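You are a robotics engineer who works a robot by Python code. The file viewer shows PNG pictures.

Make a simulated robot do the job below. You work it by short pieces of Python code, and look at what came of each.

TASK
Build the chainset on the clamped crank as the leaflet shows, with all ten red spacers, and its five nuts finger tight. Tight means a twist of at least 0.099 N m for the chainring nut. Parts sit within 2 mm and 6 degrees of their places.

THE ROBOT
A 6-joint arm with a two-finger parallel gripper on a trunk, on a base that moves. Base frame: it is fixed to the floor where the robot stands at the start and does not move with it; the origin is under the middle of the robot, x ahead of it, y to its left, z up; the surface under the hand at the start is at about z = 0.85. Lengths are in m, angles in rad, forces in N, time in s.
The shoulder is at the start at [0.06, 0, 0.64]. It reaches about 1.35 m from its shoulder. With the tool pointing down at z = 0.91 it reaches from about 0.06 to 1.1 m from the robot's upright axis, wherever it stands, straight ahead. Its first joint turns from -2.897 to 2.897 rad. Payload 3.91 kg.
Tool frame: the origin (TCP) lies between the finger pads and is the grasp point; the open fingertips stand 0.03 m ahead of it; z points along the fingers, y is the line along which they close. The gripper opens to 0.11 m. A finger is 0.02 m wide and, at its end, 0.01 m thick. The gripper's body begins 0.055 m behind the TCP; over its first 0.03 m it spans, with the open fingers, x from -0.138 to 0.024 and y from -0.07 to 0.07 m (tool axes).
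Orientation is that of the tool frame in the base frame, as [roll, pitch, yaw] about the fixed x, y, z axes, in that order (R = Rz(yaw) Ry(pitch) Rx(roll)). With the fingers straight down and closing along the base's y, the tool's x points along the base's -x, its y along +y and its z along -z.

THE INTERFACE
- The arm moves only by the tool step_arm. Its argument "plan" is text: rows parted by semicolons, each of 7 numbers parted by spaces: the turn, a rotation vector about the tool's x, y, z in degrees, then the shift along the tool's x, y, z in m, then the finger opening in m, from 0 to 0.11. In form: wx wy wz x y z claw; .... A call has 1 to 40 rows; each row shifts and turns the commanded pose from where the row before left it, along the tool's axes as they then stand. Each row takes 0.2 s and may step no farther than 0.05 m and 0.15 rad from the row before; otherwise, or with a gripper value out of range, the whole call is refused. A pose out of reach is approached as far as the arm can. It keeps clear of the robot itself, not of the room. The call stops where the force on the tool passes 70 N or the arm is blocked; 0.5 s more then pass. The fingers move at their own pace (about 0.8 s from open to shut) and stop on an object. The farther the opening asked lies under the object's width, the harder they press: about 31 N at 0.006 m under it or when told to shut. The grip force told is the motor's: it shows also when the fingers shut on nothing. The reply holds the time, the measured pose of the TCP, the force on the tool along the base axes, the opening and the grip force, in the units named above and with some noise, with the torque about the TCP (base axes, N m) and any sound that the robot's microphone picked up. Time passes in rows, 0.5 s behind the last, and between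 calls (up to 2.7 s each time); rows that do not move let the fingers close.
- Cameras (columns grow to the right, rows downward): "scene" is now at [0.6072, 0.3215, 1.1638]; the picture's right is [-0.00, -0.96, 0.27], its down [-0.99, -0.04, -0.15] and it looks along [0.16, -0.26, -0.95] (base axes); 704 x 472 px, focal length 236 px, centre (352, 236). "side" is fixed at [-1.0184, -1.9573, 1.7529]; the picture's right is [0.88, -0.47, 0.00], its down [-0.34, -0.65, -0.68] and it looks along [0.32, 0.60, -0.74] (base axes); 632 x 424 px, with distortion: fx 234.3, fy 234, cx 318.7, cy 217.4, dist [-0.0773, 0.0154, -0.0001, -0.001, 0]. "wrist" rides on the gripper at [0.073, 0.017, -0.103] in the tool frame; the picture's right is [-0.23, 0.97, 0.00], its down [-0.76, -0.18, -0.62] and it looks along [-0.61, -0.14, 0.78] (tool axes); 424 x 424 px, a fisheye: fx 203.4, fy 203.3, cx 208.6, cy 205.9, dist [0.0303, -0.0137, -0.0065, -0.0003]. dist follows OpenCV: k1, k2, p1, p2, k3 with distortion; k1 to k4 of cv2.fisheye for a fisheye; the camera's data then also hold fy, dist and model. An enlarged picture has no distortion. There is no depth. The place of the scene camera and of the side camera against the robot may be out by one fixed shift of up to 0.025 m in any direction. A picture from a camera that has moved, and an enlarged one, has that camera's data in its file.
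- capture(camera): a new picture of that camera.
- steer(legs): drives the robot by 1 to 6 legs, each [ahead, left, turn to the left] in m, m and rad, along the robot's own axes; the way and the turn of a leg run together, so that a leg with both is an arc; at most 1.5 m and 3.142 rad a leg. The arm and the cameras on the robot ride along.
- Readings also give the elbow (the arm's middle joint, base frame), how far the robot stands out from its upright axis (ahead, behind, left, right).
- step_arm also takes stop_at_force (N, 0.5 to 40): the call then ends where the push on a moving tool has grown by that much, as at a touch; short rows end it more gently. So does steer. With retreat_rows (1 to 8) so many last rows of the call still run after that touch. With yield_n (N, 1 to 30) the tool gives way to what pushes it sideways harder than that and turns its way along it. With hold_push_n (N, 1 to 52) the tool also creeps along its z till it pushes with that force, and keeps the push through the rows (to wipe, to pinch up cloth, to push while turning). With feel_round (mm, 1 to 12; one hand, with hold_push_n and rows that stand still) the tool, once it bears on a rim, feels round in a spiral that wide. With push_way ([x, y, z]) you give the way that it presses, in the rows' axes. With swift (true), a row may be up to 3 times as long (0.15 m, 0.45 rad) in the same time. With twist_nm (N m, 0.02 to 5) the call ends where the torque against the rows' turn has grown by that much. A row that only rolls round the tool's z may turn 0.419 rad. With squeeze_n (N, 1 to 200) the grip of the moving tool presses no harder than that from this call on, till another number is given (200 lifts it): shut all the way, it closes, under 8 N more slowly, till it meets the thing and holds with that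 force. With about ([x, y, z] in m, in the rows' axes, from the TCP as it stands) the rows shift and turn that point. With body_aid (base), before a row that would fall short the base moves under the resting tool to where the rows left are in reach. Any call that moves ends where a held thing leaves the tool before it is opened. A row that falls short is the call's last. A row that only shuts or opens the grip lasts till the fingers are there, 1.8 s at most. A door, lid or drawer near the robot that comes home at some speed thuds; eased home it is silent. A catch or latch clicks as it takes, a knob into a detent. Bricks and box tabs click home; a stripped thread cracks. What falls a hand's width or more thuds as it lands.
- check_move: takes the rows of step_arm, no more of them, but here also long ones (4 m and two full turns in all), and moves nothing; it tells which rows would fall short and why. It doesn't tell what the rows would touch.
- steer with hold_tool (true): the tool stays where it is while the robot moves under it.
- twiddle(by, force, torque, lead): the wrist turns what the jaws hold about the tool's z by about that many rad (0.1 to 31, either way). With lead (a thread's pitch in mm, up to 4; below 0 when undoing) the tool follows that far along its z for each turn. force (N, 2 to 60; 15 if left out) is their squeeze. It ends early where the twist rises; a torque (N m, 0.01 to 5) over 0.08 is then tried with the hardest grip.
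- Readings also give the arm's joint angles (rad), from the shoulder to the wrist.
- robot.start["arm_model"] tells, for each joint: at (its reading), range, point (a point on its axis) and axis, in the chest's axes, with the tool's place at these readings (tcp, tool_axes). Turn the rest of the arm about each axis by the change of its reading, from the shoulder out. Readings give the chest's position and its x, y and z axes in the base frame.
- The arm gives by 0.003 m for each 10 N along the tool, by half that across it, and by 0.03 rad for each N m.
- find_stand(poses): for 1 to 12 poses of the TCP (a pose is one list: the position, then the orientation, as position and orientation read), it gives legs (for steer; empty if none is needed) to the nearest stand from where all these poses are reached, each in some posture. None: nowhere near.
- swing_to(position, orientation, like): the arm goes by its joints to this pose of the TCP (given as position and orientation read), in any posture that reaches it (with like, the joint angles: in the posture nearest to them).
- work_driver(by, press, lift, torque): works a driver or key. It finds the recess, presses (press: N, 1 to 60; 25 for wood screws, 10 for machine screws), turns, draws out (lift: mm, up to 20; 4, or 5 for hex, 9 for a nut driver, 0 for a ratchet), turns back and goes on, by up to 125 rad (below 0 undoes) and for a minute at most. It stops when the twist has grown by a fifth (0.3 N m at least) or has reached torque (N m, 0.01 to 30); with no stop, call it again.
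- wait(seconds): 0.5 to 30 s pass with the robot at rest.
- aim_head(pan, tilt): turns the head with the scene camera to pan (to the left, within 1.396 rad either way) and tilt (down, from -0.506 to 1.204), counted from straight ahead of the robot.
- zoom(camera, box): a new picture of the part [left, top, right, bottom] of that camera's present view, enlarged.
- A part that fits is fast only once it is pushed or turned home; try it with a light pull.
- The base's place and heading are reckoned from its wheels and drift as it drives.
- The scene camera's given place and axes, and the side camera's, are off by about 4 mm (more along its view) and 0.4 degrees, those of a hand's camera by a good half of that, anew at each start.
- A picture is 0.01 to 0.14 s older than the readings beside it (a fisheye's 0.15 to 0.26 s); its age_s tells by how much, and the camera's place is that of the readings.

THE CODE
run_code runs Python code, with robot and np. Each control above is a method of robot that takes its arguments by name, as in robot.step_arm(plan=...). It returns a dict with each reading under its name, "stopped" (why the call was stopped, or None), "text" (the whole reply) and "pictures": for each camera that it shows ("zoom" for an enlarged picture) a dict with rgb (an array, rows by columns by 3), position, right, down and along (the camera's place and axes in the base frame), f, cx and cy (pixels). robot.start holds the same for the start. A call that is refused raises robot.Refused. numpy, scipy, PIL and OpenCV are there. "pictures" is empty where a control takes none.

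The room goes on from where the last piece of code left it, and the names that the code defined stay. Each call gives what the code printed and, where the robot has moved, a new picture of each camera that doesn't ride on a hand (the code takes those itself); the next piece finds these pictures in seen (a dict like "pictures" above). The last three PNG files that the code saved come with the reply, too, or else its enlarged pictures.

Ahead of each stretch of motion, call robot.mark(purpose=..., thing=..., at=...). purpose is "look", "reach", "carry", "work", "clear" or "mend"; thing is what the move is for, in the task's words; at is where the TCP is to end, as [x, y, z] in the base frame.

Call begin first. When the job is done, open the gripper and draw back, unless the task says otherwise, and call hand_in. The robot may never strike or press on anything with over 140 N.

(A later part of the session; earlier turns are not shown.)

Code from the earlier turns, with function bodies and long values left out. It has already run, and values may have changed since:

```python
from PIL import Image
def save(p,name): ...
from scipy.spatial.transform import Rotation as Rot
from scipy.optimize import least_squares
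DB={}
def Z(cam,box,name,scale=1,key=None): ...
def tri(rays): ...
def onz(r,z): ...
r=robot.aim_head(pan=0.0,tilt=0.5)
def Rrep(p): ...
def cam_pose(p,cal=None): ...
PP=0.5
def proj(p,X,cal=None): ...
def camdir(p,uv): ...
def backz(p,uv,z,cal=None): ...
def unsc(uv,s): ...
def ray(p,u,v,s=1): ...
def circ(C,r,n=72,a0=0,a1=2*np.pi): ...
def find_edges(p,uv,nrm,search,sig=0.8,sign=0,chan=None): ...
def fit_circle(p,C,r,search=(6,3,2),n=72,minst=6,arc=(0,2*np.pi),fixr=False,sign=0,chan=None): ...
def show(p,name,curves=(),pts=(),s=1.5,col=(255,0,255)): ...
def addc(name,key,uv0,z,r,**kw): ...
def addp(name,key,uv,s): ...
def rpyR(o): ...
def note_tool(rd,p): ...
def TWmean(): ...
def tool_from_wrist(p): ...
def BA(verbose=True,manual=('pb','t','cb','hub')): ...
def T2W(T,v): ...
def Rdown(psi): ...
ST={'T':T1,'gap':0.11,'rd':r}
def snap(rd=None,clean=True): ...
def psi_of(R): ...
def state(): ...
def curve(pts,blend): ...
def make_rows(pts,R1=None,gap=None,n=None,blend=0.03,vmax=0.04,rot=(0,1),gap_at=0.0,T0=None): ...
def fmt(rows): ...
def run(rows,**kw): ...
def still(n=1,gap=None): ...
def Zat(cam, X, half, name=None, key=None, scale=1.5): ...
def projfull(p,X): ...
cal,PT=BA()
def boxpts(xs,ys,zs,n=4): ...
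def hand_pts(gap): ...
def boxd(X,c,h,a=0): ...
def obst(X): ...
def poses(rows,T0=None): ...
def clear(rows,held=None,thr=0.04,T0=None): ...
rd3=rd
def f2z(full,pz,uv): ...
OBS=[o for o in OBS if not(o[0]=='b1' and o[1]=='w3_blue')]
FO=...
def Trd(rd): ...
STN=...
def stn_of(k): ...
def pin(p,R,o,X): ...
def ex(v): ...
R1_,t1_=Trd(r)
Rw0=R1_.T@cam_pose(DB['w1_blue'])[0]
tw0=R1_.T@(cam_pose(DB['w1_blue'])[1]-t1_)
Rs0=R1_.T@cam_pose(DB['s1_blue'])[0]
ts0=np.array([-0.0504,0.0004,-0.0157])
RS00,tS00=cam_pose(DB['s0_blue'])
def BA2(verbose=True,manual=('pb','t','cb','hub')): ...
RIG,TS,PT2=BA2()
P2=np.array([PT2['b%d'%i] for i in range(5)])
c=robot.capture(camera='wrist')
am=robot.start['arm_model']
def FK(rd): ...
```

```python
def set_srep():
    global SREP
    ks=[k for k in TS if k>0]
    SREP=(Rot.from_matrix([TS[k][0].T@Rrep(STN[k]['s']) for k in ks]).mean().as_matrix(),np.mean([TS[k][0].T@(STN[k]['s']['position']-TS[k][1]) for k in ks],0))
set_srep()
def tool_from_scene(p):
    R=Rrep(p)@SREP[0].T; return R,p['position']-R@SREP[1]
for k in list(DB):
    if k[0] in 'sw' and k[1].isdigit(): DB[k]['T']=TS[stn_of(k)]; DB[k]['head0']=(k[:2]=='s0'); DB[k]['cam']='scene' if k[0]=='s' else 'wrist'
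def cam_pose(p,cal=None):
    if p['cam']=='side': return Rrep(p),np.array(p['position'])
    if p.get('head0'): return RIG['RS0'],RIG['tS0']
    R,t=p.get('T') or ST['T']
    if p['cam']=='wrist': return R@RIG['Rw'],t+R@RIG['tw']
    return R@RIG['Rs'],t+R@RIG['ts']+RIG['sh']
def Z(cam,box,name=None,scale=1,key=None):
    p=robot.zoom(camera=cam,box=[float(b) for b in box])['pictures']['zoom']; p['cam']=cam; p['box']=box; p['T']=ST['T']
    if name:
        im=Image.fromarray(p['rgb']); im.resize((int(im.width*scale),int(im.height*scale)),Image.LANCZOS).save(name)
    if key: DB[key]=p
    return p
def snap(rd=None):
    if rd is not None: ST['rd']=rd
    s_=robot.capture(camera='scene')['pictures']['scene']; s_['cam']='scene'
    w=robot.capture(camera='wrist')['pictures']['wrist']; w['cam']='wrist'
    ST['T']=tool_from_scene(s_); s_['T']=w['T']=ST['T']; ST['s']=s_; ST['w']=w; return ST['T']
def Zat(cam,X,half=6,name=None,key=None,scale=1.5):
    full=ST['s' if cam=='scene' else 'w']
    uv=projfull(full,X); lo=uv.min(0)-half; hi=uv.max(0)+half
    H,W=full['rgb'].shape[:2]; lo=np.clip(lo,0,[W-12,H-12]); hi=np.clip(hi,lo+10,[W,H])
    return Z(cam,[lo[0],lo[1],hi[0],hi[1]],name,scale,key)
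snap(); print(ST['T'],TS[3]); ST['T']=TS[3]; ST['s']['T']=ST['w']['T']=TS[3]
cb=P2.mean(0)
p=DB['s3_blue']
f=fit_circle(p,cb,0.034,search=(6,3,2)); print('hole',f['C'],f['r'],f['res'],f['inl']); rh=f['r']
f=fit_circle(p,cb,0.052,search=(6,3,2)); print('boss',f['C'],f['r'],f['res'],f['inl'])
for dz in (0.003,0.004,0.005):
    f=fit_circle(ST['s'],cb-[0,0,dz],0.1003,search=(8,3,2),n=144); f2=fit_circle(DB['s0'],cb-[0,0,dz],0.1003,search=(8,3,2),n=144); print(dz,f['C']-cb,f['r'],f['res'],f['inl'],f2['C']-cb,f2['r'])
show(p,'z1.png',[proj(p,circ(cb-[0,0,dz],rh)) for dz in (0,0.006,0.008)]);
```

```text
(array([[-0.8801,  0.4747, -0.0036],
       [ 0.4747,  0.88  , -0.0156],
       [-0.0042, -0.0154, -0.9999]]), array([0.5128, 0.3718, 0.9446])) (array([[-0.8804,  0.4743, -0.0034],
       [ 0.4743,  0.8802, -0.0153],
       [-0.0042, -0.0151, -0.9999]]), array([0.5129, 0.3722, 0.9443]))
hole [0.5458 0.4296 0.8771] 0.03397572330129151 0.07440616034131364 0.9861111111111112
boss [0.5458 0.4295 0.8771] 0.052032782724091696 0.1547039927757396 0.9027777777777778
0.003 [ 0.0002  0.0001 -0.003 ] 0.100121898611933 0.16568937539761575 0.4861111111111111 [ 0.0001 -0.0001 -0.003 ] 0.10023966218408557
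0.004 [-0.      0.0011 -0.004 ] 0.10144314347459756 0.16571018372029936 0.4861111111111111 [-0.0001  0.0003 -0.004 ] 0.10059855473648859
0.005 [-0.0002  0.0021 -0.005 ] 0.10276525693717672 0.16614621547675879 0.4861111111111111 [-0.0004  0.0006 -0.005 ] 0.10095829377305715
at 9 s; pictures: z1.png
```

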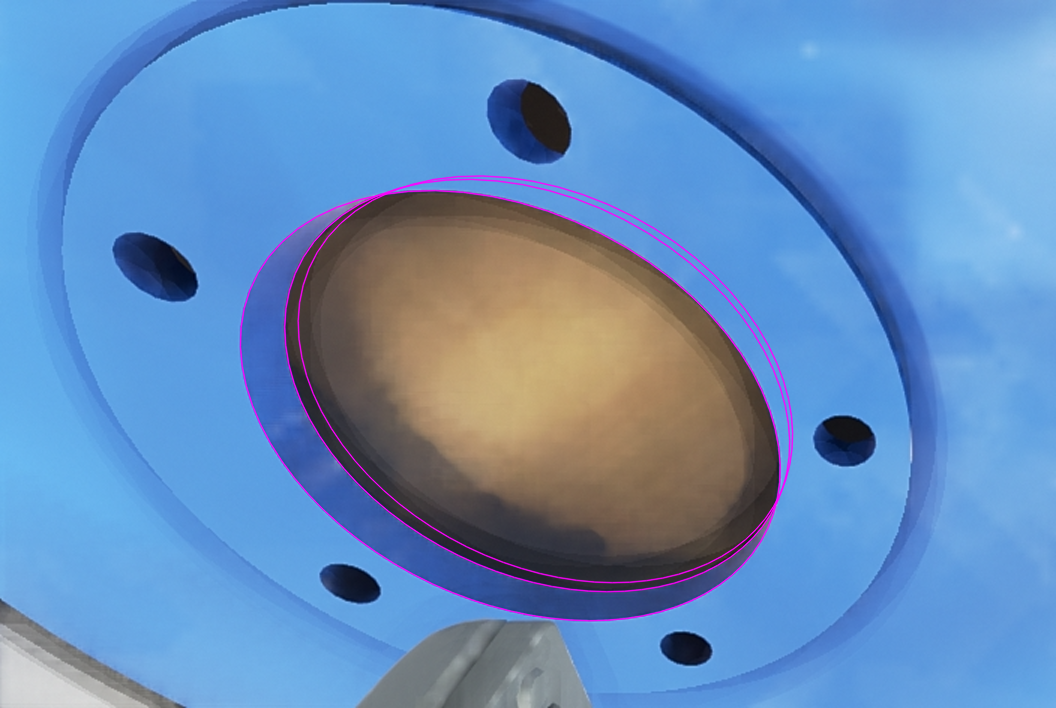

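```python
RB=0.043; RH=0.034; rin=np.sqrt(RH**2-0.01**2)
def grasp_pose(c,ztop,rout,psi,below):
    g=np.array(c,float)-(rin+rout)/2*np.array([np.cos(psi),np.sin(psi),0]); g[2]=ztop-below+0.03; return g
psi=np.radians(61.6); g=grasp_pose(cb,0.8771,0.100,psi,0.0085); print(g)
rows=make_rows([g+[0,0,0.02],g],Rdown(psi),rot=(0,0.5),blend=0.01); clear(rows,thr=0.03)
robot.mark(purpose='reach',thing='blue chain guard',at=[float(v) for v in g])
rd=run(rows,stop_at_force=8); print(rd['position'],rd['orientation'])
def ring_fit(p,c,ang,hr=0.004,idx=range(5),search=(7,3,2),minin=0.7,verbose=True):
    out={}
    for i in idx:
        a=ang+i*2*np.pi/5; X=np.array(c)+RB*np.array([np.cos(a),np.sin(a),0])
        uv=proj(p,X)[0]; H,W=p['rgb'].shape[:2]
        if not(5<uv[0]<W-5 and 5<uv[1]<H-5): continue
        f=fit_circle(p,X,hr,search=search)
        if f is None: continue
        if verbose: print(' ',p['cam'],i,(f['C']-X)[:2]*1000,round(f['r']*1000,2),round(f['res'],2),round(f['inl'],2))
        if f['inl']>=minin and abs(f['r']-hr)<0.0005: out[i]=f['uv']
    return out
def penta(c,ang,tilt=(0,0)):
    a=ang+np.arange(5)*2*np.pi/5; d=RB*np.stack([np.cos(a),np.sin(a),0*a],1); d[:,2]=d[:,0]*tilt[0]+d[:,1]*tilt[1]; return np.array(c)+d
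def solve_ring(obs,c,ang,tilt_sd=0.0001):
    def res(x):
        X=penta(x[:3],x[3],x[4:6]); return np.concatenate([(proj(p,X[i])[0]-uv)/0.3 for p,o in obs for i,uv in o.items()]+[x[4:6]/tilt_sd])
    o=least_squares(res,np.r_[c,ang,0,0],x_scale=1e-3,loss='soft_l1'); sd=np.sqrt(np.diag(np.linalg.inv(o.jac.T@o.jac)))
    print('ring c',o.x[:3],'ang %.2f'%np.degrees(o.x[3]),'tilt',o.x[4:6],'rms px %.2f'%(np.sqrt(np.mean(o.fun[:-2]**2))*0.3),'sd',sd*1000)
    return o.x[:3],o.x[3],o.x[4:6]
ab=np.mean([np.arctan2(*(P2[i]-cb)[[1,0]])+i*2*np.pi/5 for i in (0,1)]); print(np.degrees(ab))
pw=Zat('wrist',penta(cb,ab),12,None,'w4_blue'); ow=ring_fit(pw,cb,ab); solve_ring([(pw,ow)],cb,ab)
show(pw,'z1.png',[proj(pw,circ(x,0.004)) for x in penta(cb,ab)],s=2);
```

```text
[0.5142 0.3713 0.8986]
rows 4 clearance: {'fingers-table': (0.019, 3), 'wcam-wall': (0.029, 0)}
t=11.4 TCP [0.5144 0.3705 0.8997] psi 61.67 zaxis [ 0.0028 -0.0021 -1.    ] gap 0.0799 grip 0.0 F [-0.6, -0.4, -0.2] M [-0.04, 0.01, 0.0] stop None
   > stops so far: 1, the hardest at 108 N
[0.5133, 0.3708, 0.9006] [3.142, 0.003, 2.648]
25.361963179352234
  wrist 0 [ 0.0331 -0.2093] 4.08 0.05 1.0
  wrist 1 [ 0.2929 -0.2707] 4.14 0.06 1.0
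  wrist 2 [ 0.4357 -0.1347] 4.14 0.09 1.0
  wrist 3 [ 0.3396 -0.0136] 4.09 0.07 1.0
  wrist 4 [0.006  1.0267] 4.8 0.51 0.38
ring c [0.5463 0.4295 0.8766] ang 25.35 tilt [-0. -0.] rms px 0.09 sd [0.0863 0.046  0.1438 1.0052 0.1    0.1   ]
at 11 s; pictures: scene, side, z1.png
```

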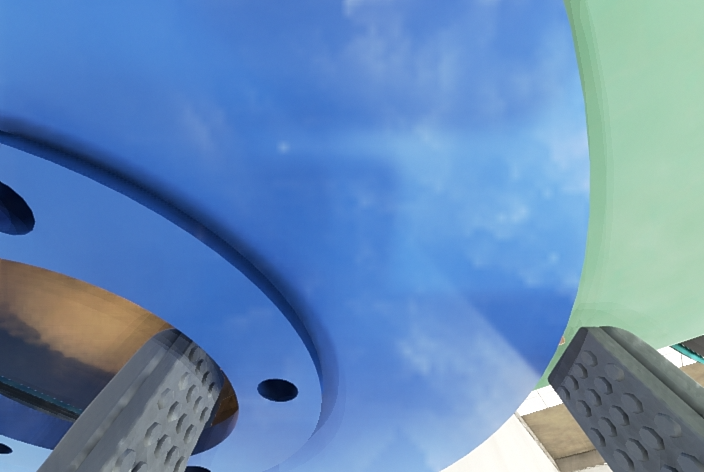

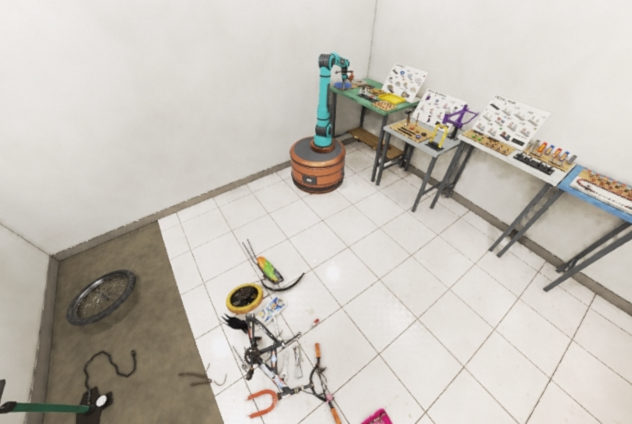

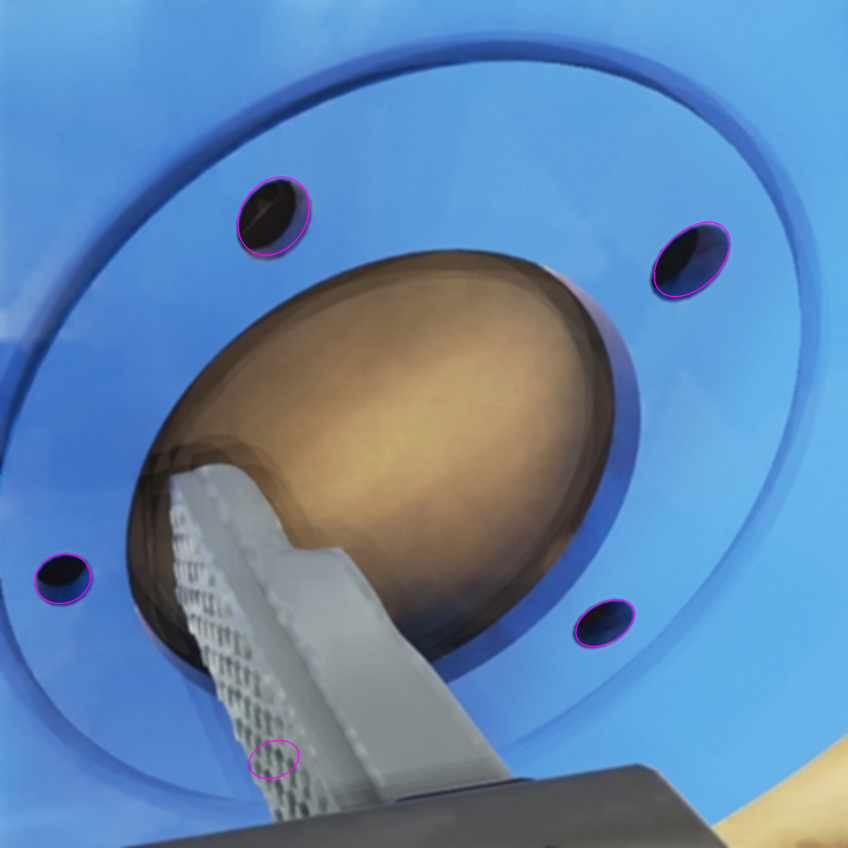

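```python
g=grasp_pose([0.5461,0.4295,0],0.8768,0.100,psi,0.0085)
rows=make_rows([g],Rdown(psi),n=1,gap=0.080)+still(1,0.0)+still(1,0.0)
rd=run(rows); print(rd['position'],rd['orientation'])
pw=Zat('wrist',penta(cb,ab),12,None,'w5_blue'); ow=ring_fit(pw,cb,ab,idx=range(4)); cB,aB,_=solve_ring([(pw,ow)],cb,ab)
print('in tool',ST['T'][0].T@(cB-ST['T'][1]))
```

```text
t=12.4 TCP [0.515  0.3714 0.899 ] psi 61.69 zaxis [-0.0054  0.0012 -1.    ] gap 0.0667 grip 30.4 F [-0.9, 1.0, 1.3] M [0.0, -0.14, 0.05] stop None
   > mean force: [-0.58, 0.52, 2.38]
   > stops so far: 1, the hardest at 108 N
[0.5146, 0.372, 0.8989] [-3.141, -0.005, 2.647]
  wrist 0 [1.1923 0.0096] 4.12 0.06 1.0
  wrist 1 [1.1086 0.1428] 4.17 0.08 1.0
  wrist 2 [ 0.9641 -0.0137] 4.18 0.08 0.99
  wrist 3 [ 1.0457 -0.2868] 4.12 0.08 1.0
ring c [0.5465 0.4294 0.8776] ang 25.36 tilt [-0. -0.] rms px 0.13 sd [0.0888 0.0487 0.1503 1.0479 0.1001 0.1   ]
in tool [-0.0004  0.0661  0.0212]
at 12 s; pictures: scene, side, 063_zoom.png
```

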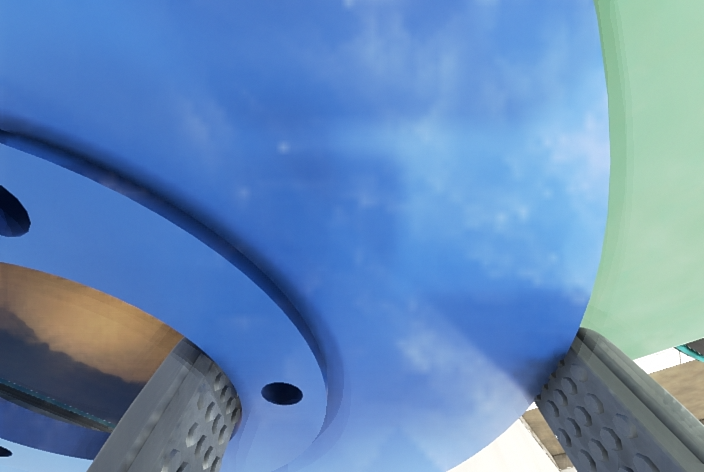

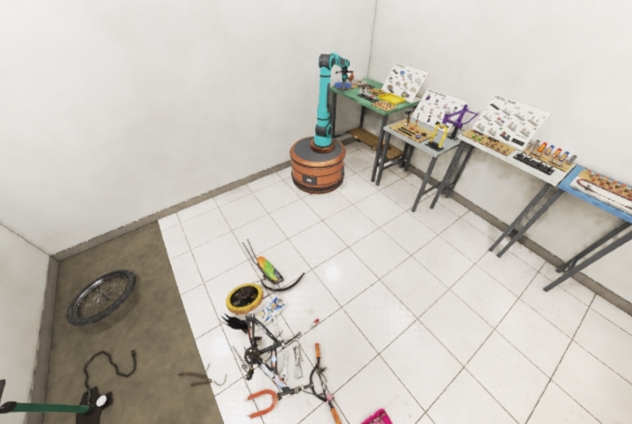

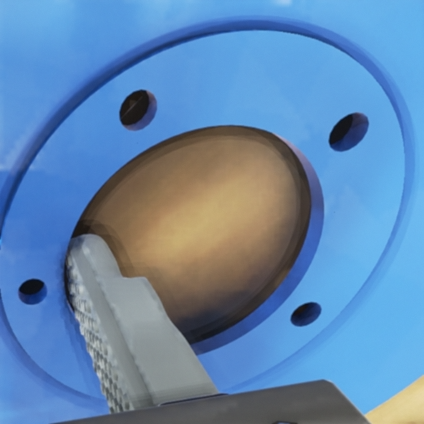

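```python
p=DB['s0_crank']; obs=[]
tips0={0:(448,141),1:(363,372),2:(532,564),3:(703,437),4:(650,190)}
o={}
for i,q in tips0.items():
    f=fit_circle(p,backz(p,unsc(q,1.5),0.924)[0],0.0027,search=(3,2,1.5),minst=3,sign=-1); print(i,f['C'],f['r'],f['res'],f['inl']); o[i]=f['uv']
obs.append((p,o))
p=DB['s1_crank']; o={}
for i,q in {1:(760,146),2:(860,515)}.items():
    f=fit_circle(p,backz(p,unsc(q,1.5),0.924)[0],0.0027,search=(4,2,1.5),minst=3,sign=-1); print(i,f['C'],f['r'],f['res'],f['inl']); o[i]=f['uv']
obs.append((p,o))
cS,aS,_=solve_ring(obs,[0.591,0.099,0.924],np.radians(25.4))
p=DB['s0_crank']
for z in (0.9016,0.900):
    f=fit_circle(p,[cS[0],cS[1],z],0.015,search=(6,3,2),minst=3,sign=-1); print('hub',f['C'],f['r'],f['res'],f['inl'])
cur=[proj(p,circ(x,0.0027)) for x in penta(cS,aS)]+[proj(p,circ(x-[0,0,0.034],0.0035)) for x in penta(cS,aS)]+[proj(p,circ(f['C'],f['r']))]
show(p,'z1.png',cur,s=2);
p=DB['s1_crank']
show(p,'z2.png',[proj(p,circ(x-[0,0,dz],r_)) for x in penta(cS,aS) for dz,r_ in((0,0.0027),(0.002,0.0036),(0.034,0.0036))]+[proj(p,circ(f['C'],f['r']))],s=2);
```

```text
0 [0.6304 0.1169 0.924 ] 0.003053874548596705 0.06182312362744828 0.9166666666666666
1 [0.5859 0.1412 0.924 ] 0.003028661939997156 0.06870258852311001 0.9583333333333334
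2 [0.5491 0.1064 0.924 ] 0.0030278561373507586 0.05715497968120116 0.9861111111111112
3 [0.5708 0.0606 0.924 ] 0.003027815421462517 0.0670505312572619 1.0
4 [0.621  0.0671 0.924 ] 0.0030785671386200143 0.07983690186809303 0.9305555555555556
1 [0.5857 0.1414 0.924 ] 0.0029849870043898597 0.10881878012893353 0.9722222222222222
2 [0.5489 0.1066 0.924 ] 0.0029991298395014355 0.07992404051235513 1.0
ring c [0.5913 0.0981 0.9235] ang 25.35 tilt [ 0. -0.] rms px 0.52 sd [0.047  0.1933 0.1792 1.121  0.1002 0.1013]
hub [0.5914 0.0991 0.9016] 0.015923396378050597 0.16112179025975887 0.9166666666666666
hub [0.5913 0.0977 0.9   ] 0.016024959008078828 0.16125993998149102 0.9166666666666666
at 12 s; pictures: z1.png, z2.png
```

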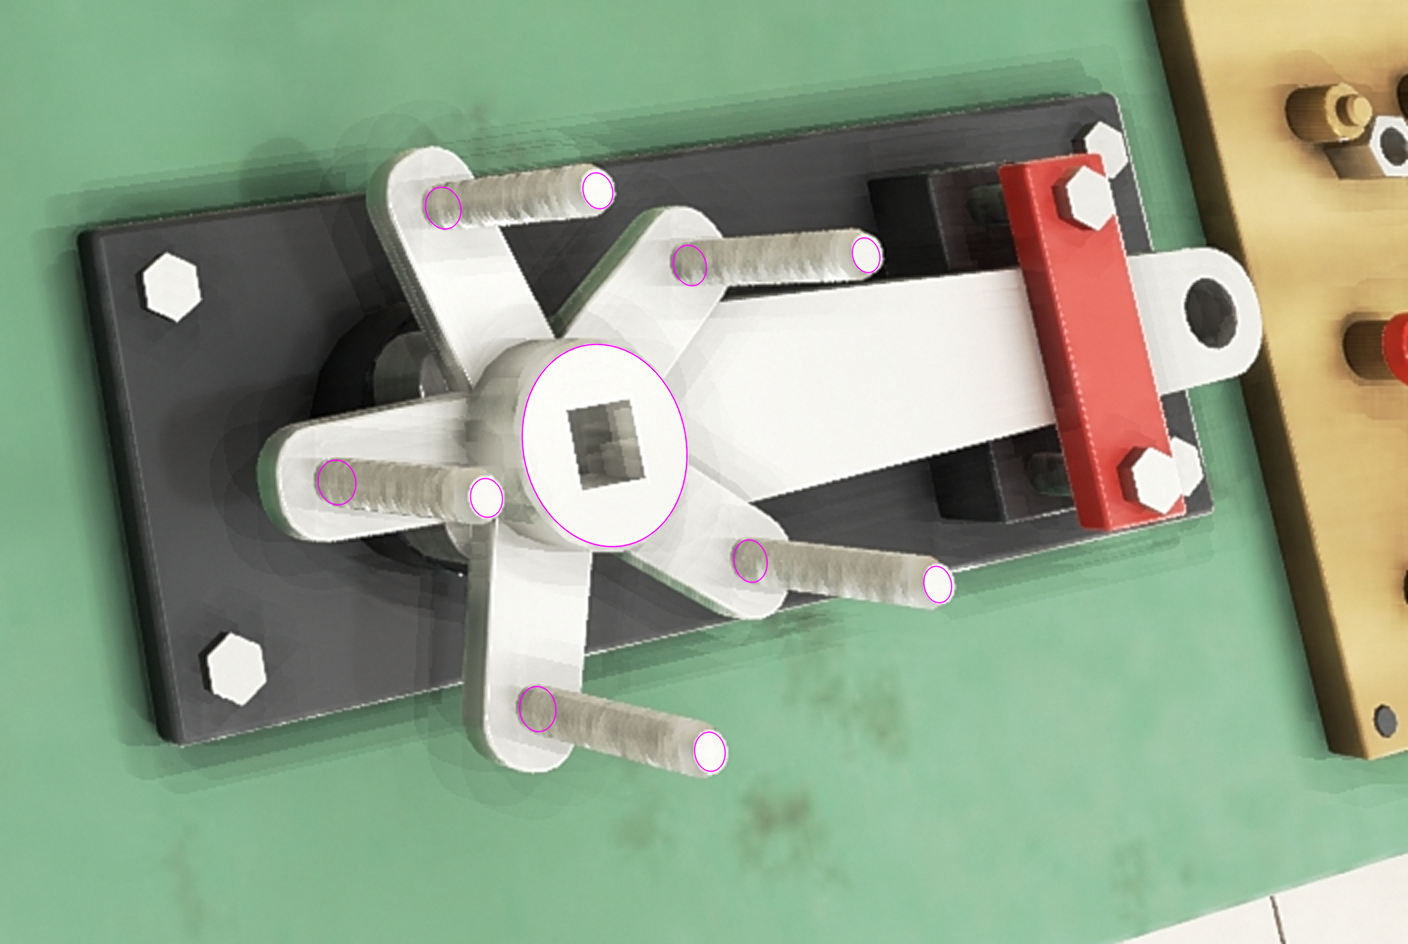

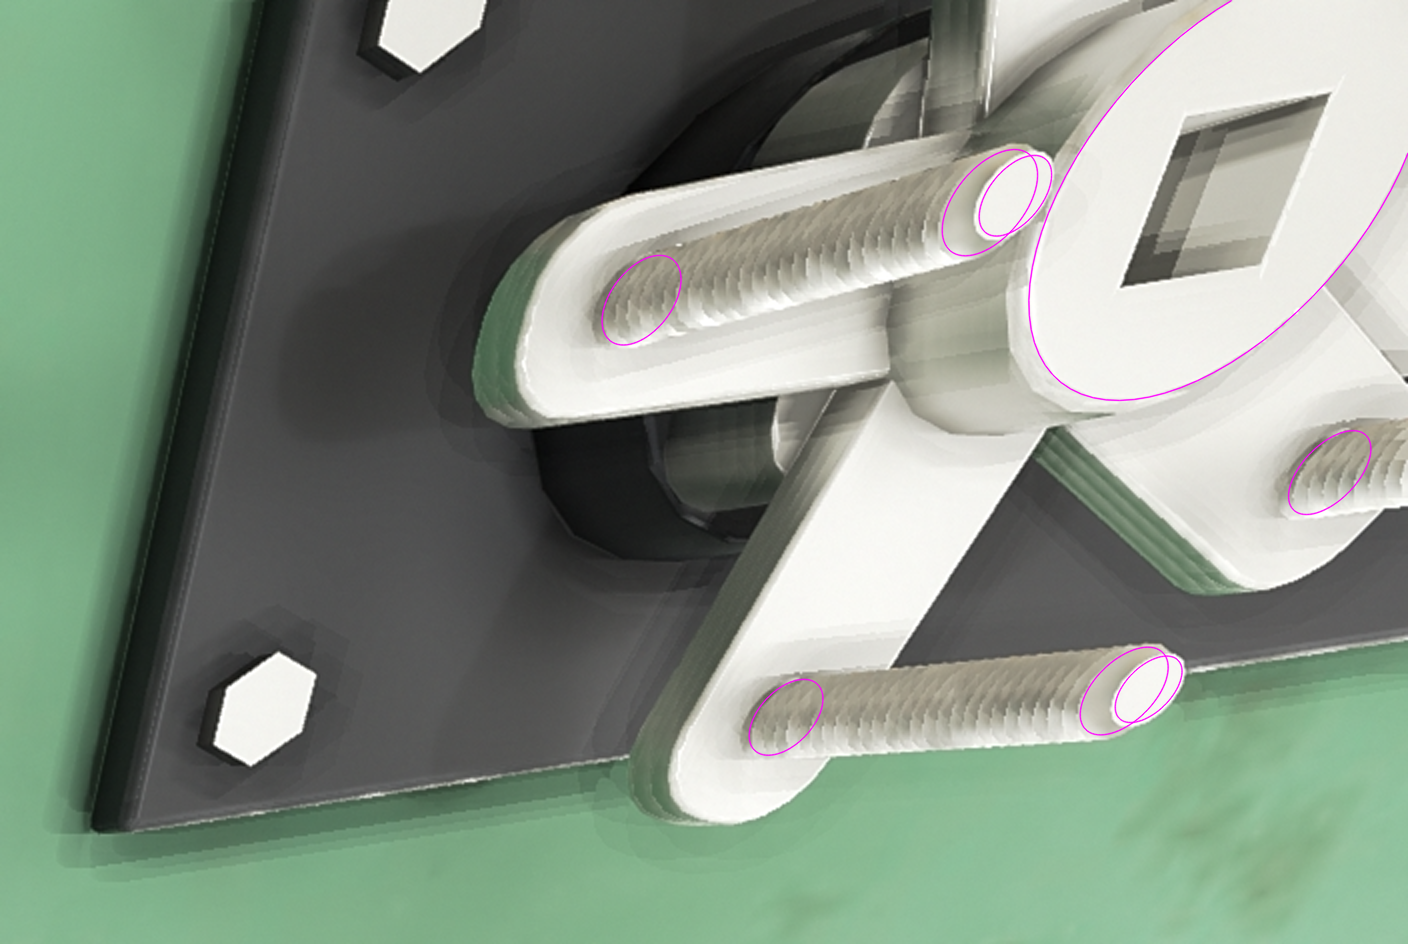

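```python
def place_pose(c_tool,a_rel,cS,aS,ztop,k=None):
    # a_rel: hole angle minus psi
    ps=aS-a_rel; now=psi_of(ST['T'][0]) if k is None else k
    ps+=np.round((now-ps)/(2*np.pi/5))*2*np.pi/5
    R=Rdown(ps); return np.array([cS[0],cS[1],ztop])-R@c_tool,R
R,t=ST['T']; c_tool=R.T@(cB-t); a_rel=aB-psi_of(R)
h,Rh=place_pose(c_tool,a_rel,cS,aS,0.9235+0.009+0.006); print(h,np.degrees(psi_of(Rh)))
held=np.vstack([circ(c_tool+[0,0,0.006],rr,24) for rr in (0.04,0.07,0.1)])
rows=make_rows([[t[0]+0.002,t[1]-0.012,0.978],[h[0],h[1],0.978],h],Rh,blend=[0.05,0.03],vmax=0.035,rot=(0.2,0.8)); clear(rows,held)
print(robot.check_move(plan=fmt(rows))['text'])
robot.mark(purpose='carry',thing='blue chain guard onto the crank studs',at=[float(h[0]),float(h[1]),0.917])
rd=run(rows); print(rd['position'],rd['orientation'])
R,t=ST['T']; c=t+R@c_tool
pw=Zat('wrist',penta(c,aS),12,'z1.png','w6_blue',2); ow=ring_fit(pw,c,a_rel+psi_of(R),idx=range(4)); cB,aB,tl=solve_ring([(pw,ow)],c,aS,0.02)
print('in tool',R.T@(cB-t))
```

```text
[0.5596 0.0401 0.9597] 61.68582528465791
rows 17 clearance: {'fingers-table': (0.021, 0), 'fingers-studs': (0.001, 16), 'wcam-wall': (0.032, 0), 'held-wall': (-0.007, 0), 'held-table': (0.023, 0), 'held-studs': (0.003, 16)}
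every row is in reach
t=16.7 TCP [0.5589 0.0395 0.9585] psi 61.66 zaxis [ 0.0016 -0.0008 -1.    ] gap 0.0667 grip 30.2 F [-0.3, -0.7, -1.7] M [-0.05, 0.03, 0.0] stop None
   > stops so far: 1, the hardest at 108 N
[0.5584, 0.04, 0.9581] [3.141, 0.002, 2.648]
  wrist 0 [0.1397 0.0672] 4.13 0.05 0.94
  wrist 1 [-0.0956 -0.0229] 4.17 0.09 1.0
  wrist 2 [-0.1052 -0.05  ] 4.19 0.1 0.94
  wrist 3 [-0.0383  0.0205] 4.15 0.17 0.85
ring c [0.5906 0.0975 0.9373] ang 25.37 tilt [ 0.005  -0.0007] rms px 0.01 sd [0.0922 0.0436 0.1573 1.0924 2.7947 3.1737]
in tool [-0.0003  0.0661  0.0213]
at 17 s; pictures: scene, side, z1.png
```

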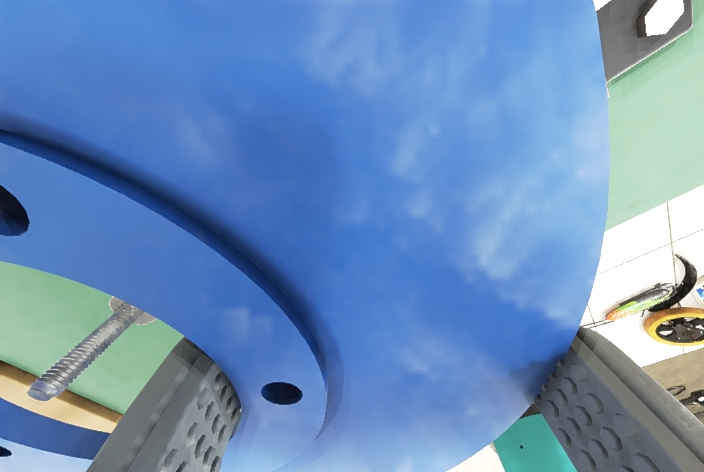

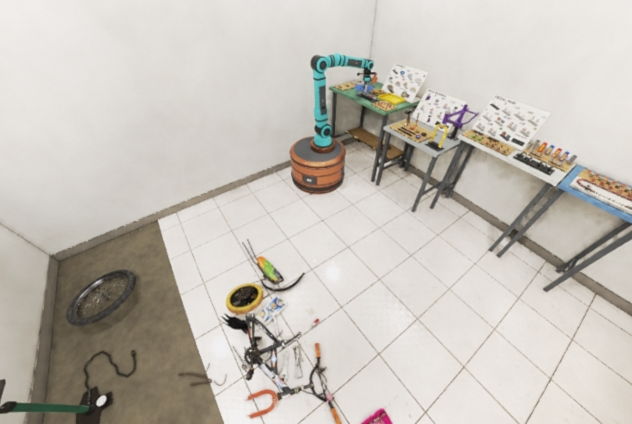

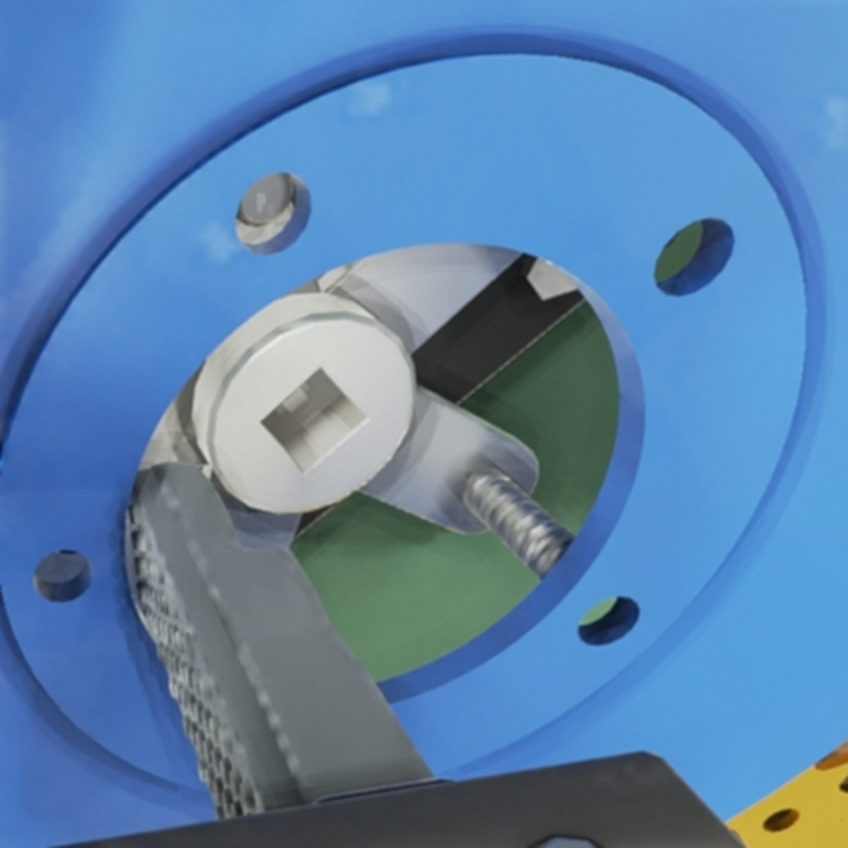

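```python
def stud_curves(p,cS,aS,idx=range(5),L=0.034):
    cur=[]
    for i in idx:
        x=penta(cS,aS)[i]; cur+= [proj(p,circ(x,0.003)),proj(p,circ(x-[0,0,L],0.0039))]
        o=cam_pose(p)[1]; d=(x-o)[:2]; n=np.r_[-d[1],d[0],0]/np.linalg.norm(d)*0.0039
        for s_ in(1,-1): cur.append(proj(p,[x+s_*n-[0,0,0.001],x+s_*n-[0,0,L]]))
    return cur
S=penta(cS,aS); hubc=cS-[0,0,0.023]
p1=Zat('scene',[S[1],S[1]-[0,0,0.034]],20,None,'s6_st'); show(p1,'z1.png',stud_curves(p1,cS,aS,[1]))
p2=Zat('wrist',circ(hubc,0.018,8),3,None,'w6_hub'); 
p3=Zat('wrist',circ(S[2],0.007,8),3,None,'w6_t2')
Image.fromarray(np.hstack([show(p2,None,[proj(p2,circ(hubc,0.016))],s=2),show(p3,None,stud_curves(p3,cS,aS,[2]),s=2)])).save('z2.png')
```

```text
at 17 s; pictures: z1.png, z2.png
```

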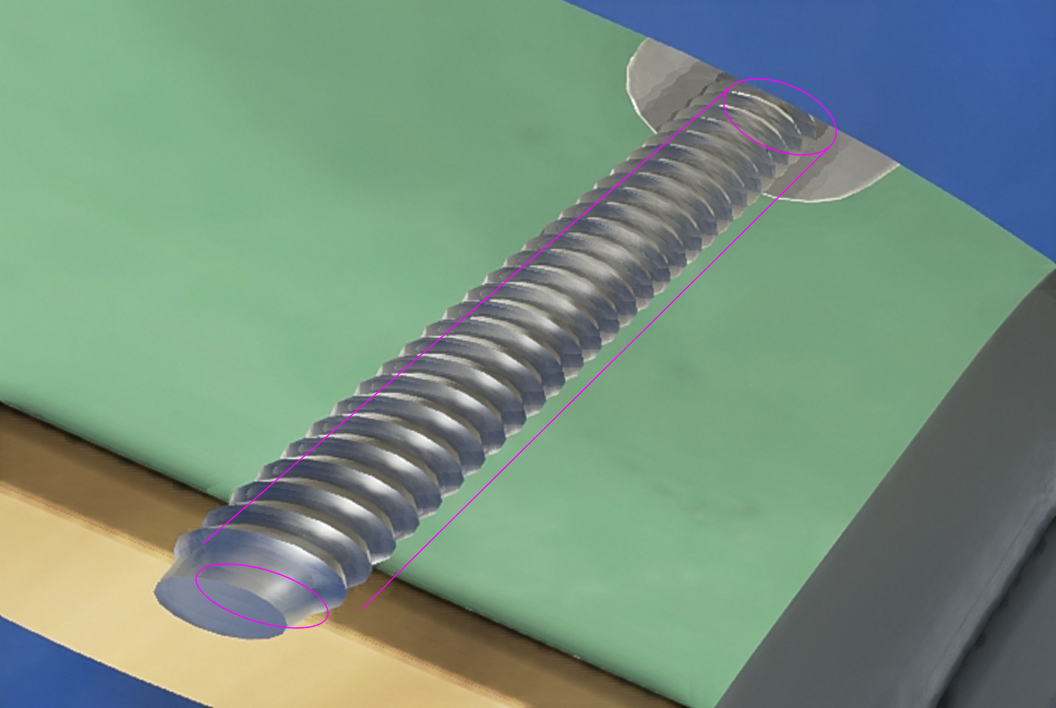

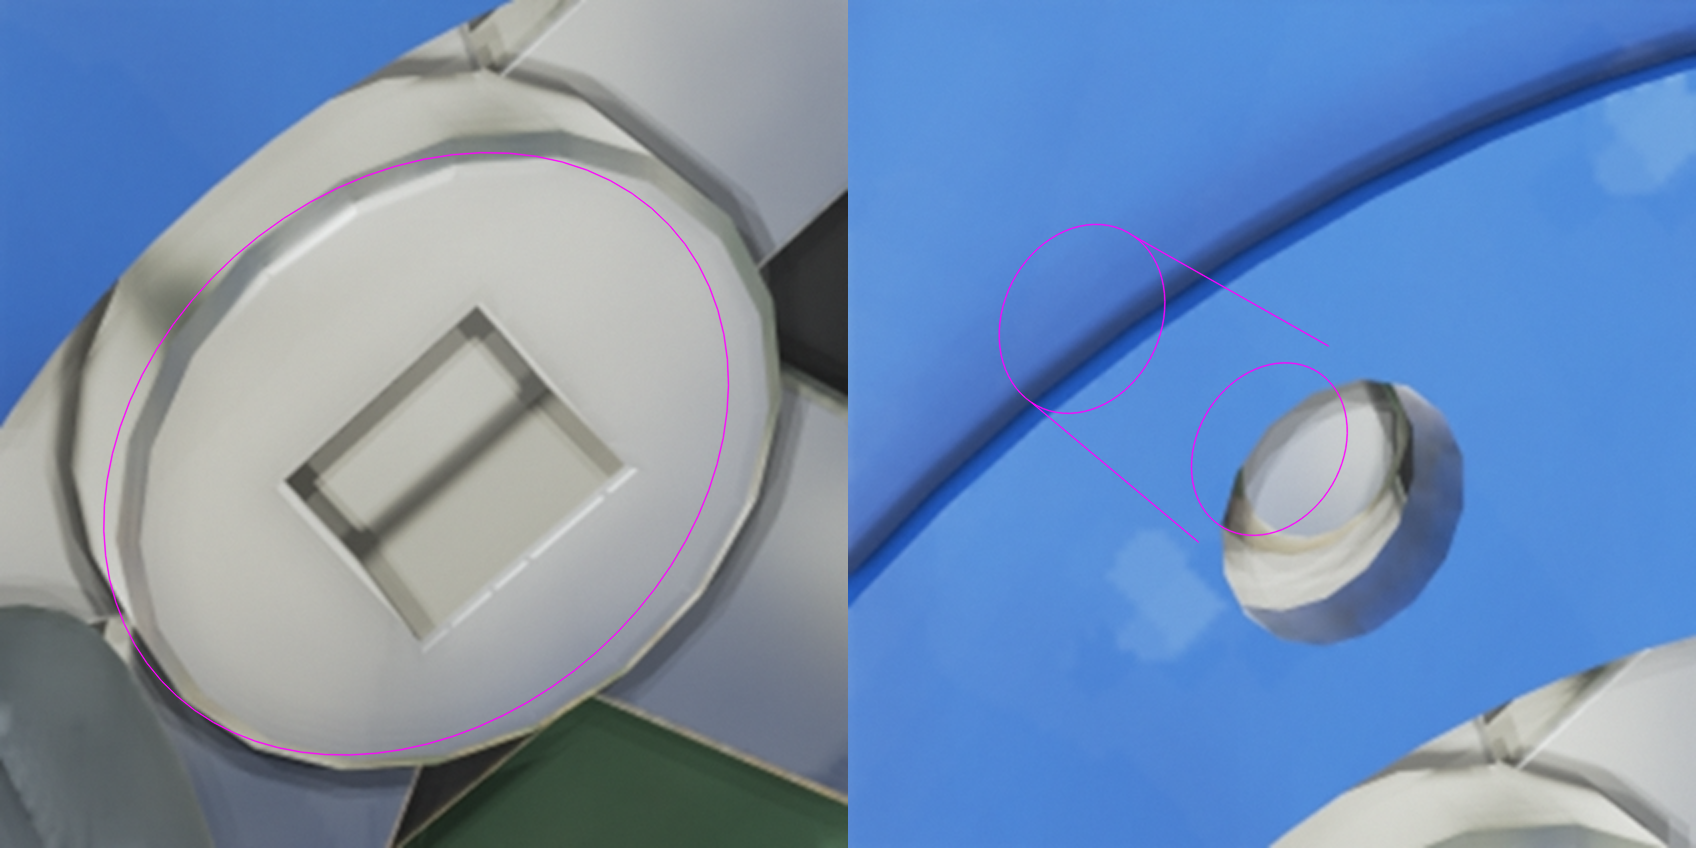

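```python
def inter(a,b,c,d):
    l1=np.cross([*a,1],[*c,1]); l2=np.cross([*b,1],[*d,1]); x=np.cross(l1,l2); return x[:2]/x[2]
f1=fit_circle(p1,backz(p1,unsc((221,607),1.5),cS[2])[0],0.003,search=(4,2,1.5),minst=2); print(f1['C'],f1['r'],f1['res'],f1['inl'],f1['uv']*1.5)
f3=fit_circle(p3,backz(p3,unsc((474,455),2),cS[2])[0],0.003,search=(5,3,2),minst=2,fixr=True,sign=-1); print(f3['C'],f3['r'],f3['res'],f3['inl'],f3['uv']*2)
sq=[(477,303),(638,469),(424,651),(277,486)]; uh=unsc(inter(*sq),2)
Q=backz(p2,unsc(sq,2),0.9005); print('square sides',[np.degrees(np.arctan2(*(Q[(i+1)%4]-Q[i])[[1,0]]))%90 for i in range(4)])
def res(x):
    S=penta(x[:3],x[3]); return np.r_[(proj(p1,S[1])[0]-f1['uv'])/1.5,(proj(p3,S[2])[0]-f3['uv'])/2,(proj(p2,x[:3]-[0,0,x[4]])[0]-uh)/1,(x[3]-aS)/0.003,(x[4]-0.023)/0.0004]
o=least_squares(res,np.r_[cS,aS,0.023],x_scale=1e-3); print(o.x,np.degrees(o.x[3]),o.fun,np.sqrt(np.diag(np.linalg.inv(o.jac.T@o.jac)))*1000)
cS2,aS2=o.x[:3],o.x[3]; print('offset',(cS2-cB)*1000,np.degrees(aS2-aB))
show(p1,'z1.png',stud_curves(p1,cS2,aS2,[1]))
Image.fromarray(np.hstack([show(pw,None,stud_curves(pw,cS2,aS2,[0]),s=2),show(p3,None,stud_curves(p3,cS2,aS2,[2]),s=2)])).save('z2.png')
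```

```text
[0.5862 0.1439 0.9235] 0.003006039770095552 0.1334711748987768 0.9722222222222222 [220.4079 607.8254]
[0.5507 0.1074 0.9235] 0.003 0.4339158099964737 0.2777777777777778 [472.1168 458.6834]
square sides [np.float64(9.760715195089029), np.float64(7.178271082658611), np.float64(6.061577730971493), np.float64(7.639965597759343)]
[0.5924 0.0994 0.9241 0.4466 0.0226] 25.59029032617217 [-1.5872 -0.9341 -2.0272 -1.3163 -0.3066 -0.3885  1.3724 -0.8995] [0.1072 0.0868 0.0867 2.1417 0.2394]
offset [  1.7913   1.9581 -13.1571] 0.22281384452329164
at 17 s; pictures: z1.png, z2.png
```

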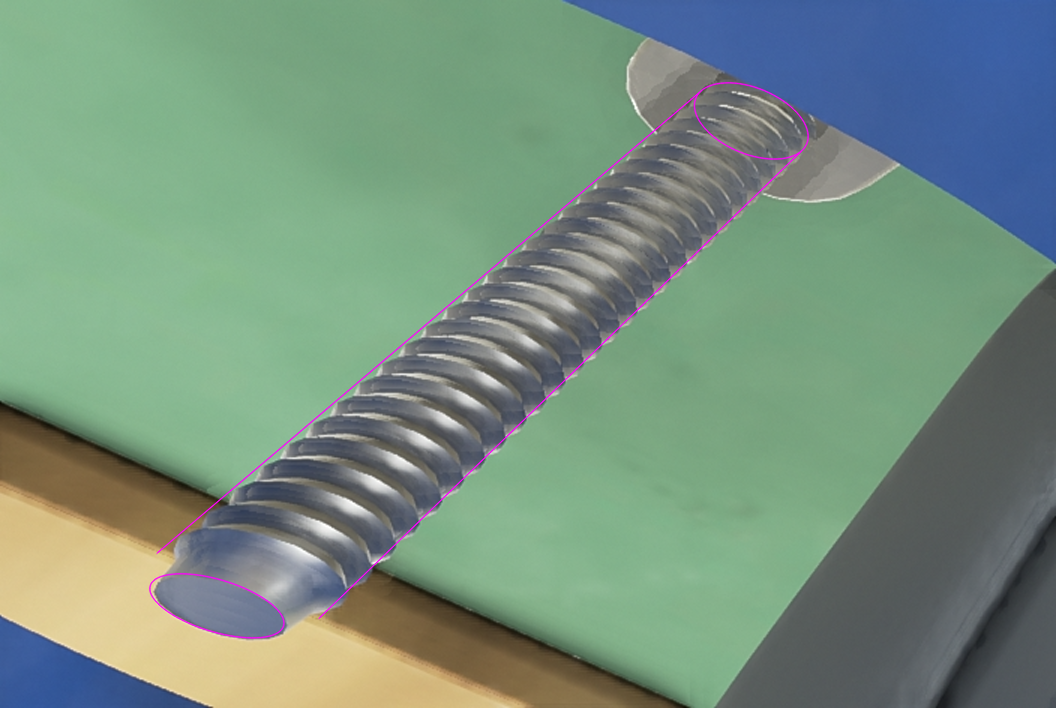

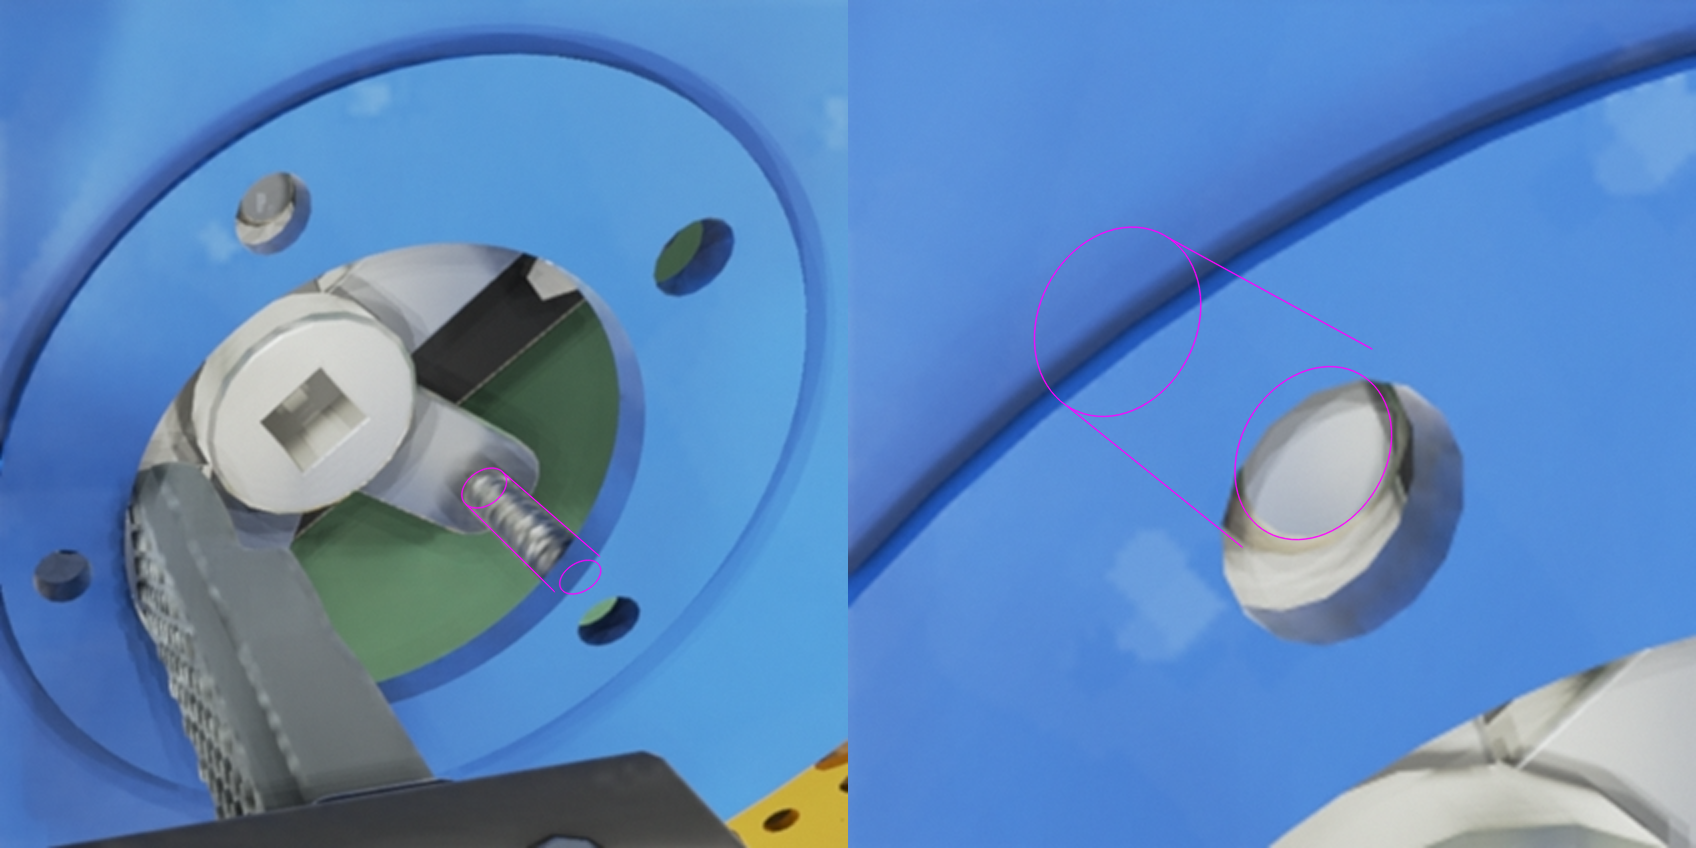

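```python
cS,aS=cS2.copy(),np.radians(25.5)
R,t=ST['T']; c_tool=R.T@(cB-t); a_rel=aB-psi_of(R)
h,Rh=place_pose(c_tool,a_rel,cS,aS,cS[2]+0.002+0.006); print(h)
rows=make_rows([h],Rh,n=2)
rd=run(rows)
R,t=ST['T']; print('miss mm',(t-h)*1000)
S=penta(cS,aS); hubc=cS-[0,0,0.0226]
p1=Zat('scene',[S[1],S[1]-[0,0,0.034]],20,None,'s7_st'); show(p1,'z1.png',stud_curves(p1,cS,aS,[1]))
p2=Zat('wrist',circ(hubc,0.018,8),3,None,'w7_hub'); 
p3=Zat('wrist',circ(S[2],0.007,8),3,None,'w7_t2')
def square(c,a=np.radians(7.6),h=0.0052): return np.array(c)+h*np.sqrt(2)*np.array([[np.cos(a+np.pi/4+k*np.pi/2),np.sin(a+np.pi/4+k*np.pi/2),0] for k in range(4)])
Image.fromarray(np.hstack([show(p2,None,[proj(p2,square(hubc))],[proj(p2,hubc)[0]],s=2),show(p3,None,stud_curves(p3,cS,aS,[2]),s=2)])).save('z2.png')
```

```text
[0.5609 0.0414 0.9534]
t=17.5 TCP [0.5609 0.042  0.9533] psi 61.67 zaxis [ 0.0019 -0.001  -1.    ] gap 0.0667 grip 30.9 F [0.0, -1.1, -1.8] M [-0.04, 0.05, 0.0] stop None
   > stops so far: 1, the hardest at 108 N
miss mm [ 0.0398  0.62   -0.0664]
at 18 s; pictures: scene, side, z1.png, z2.png
```

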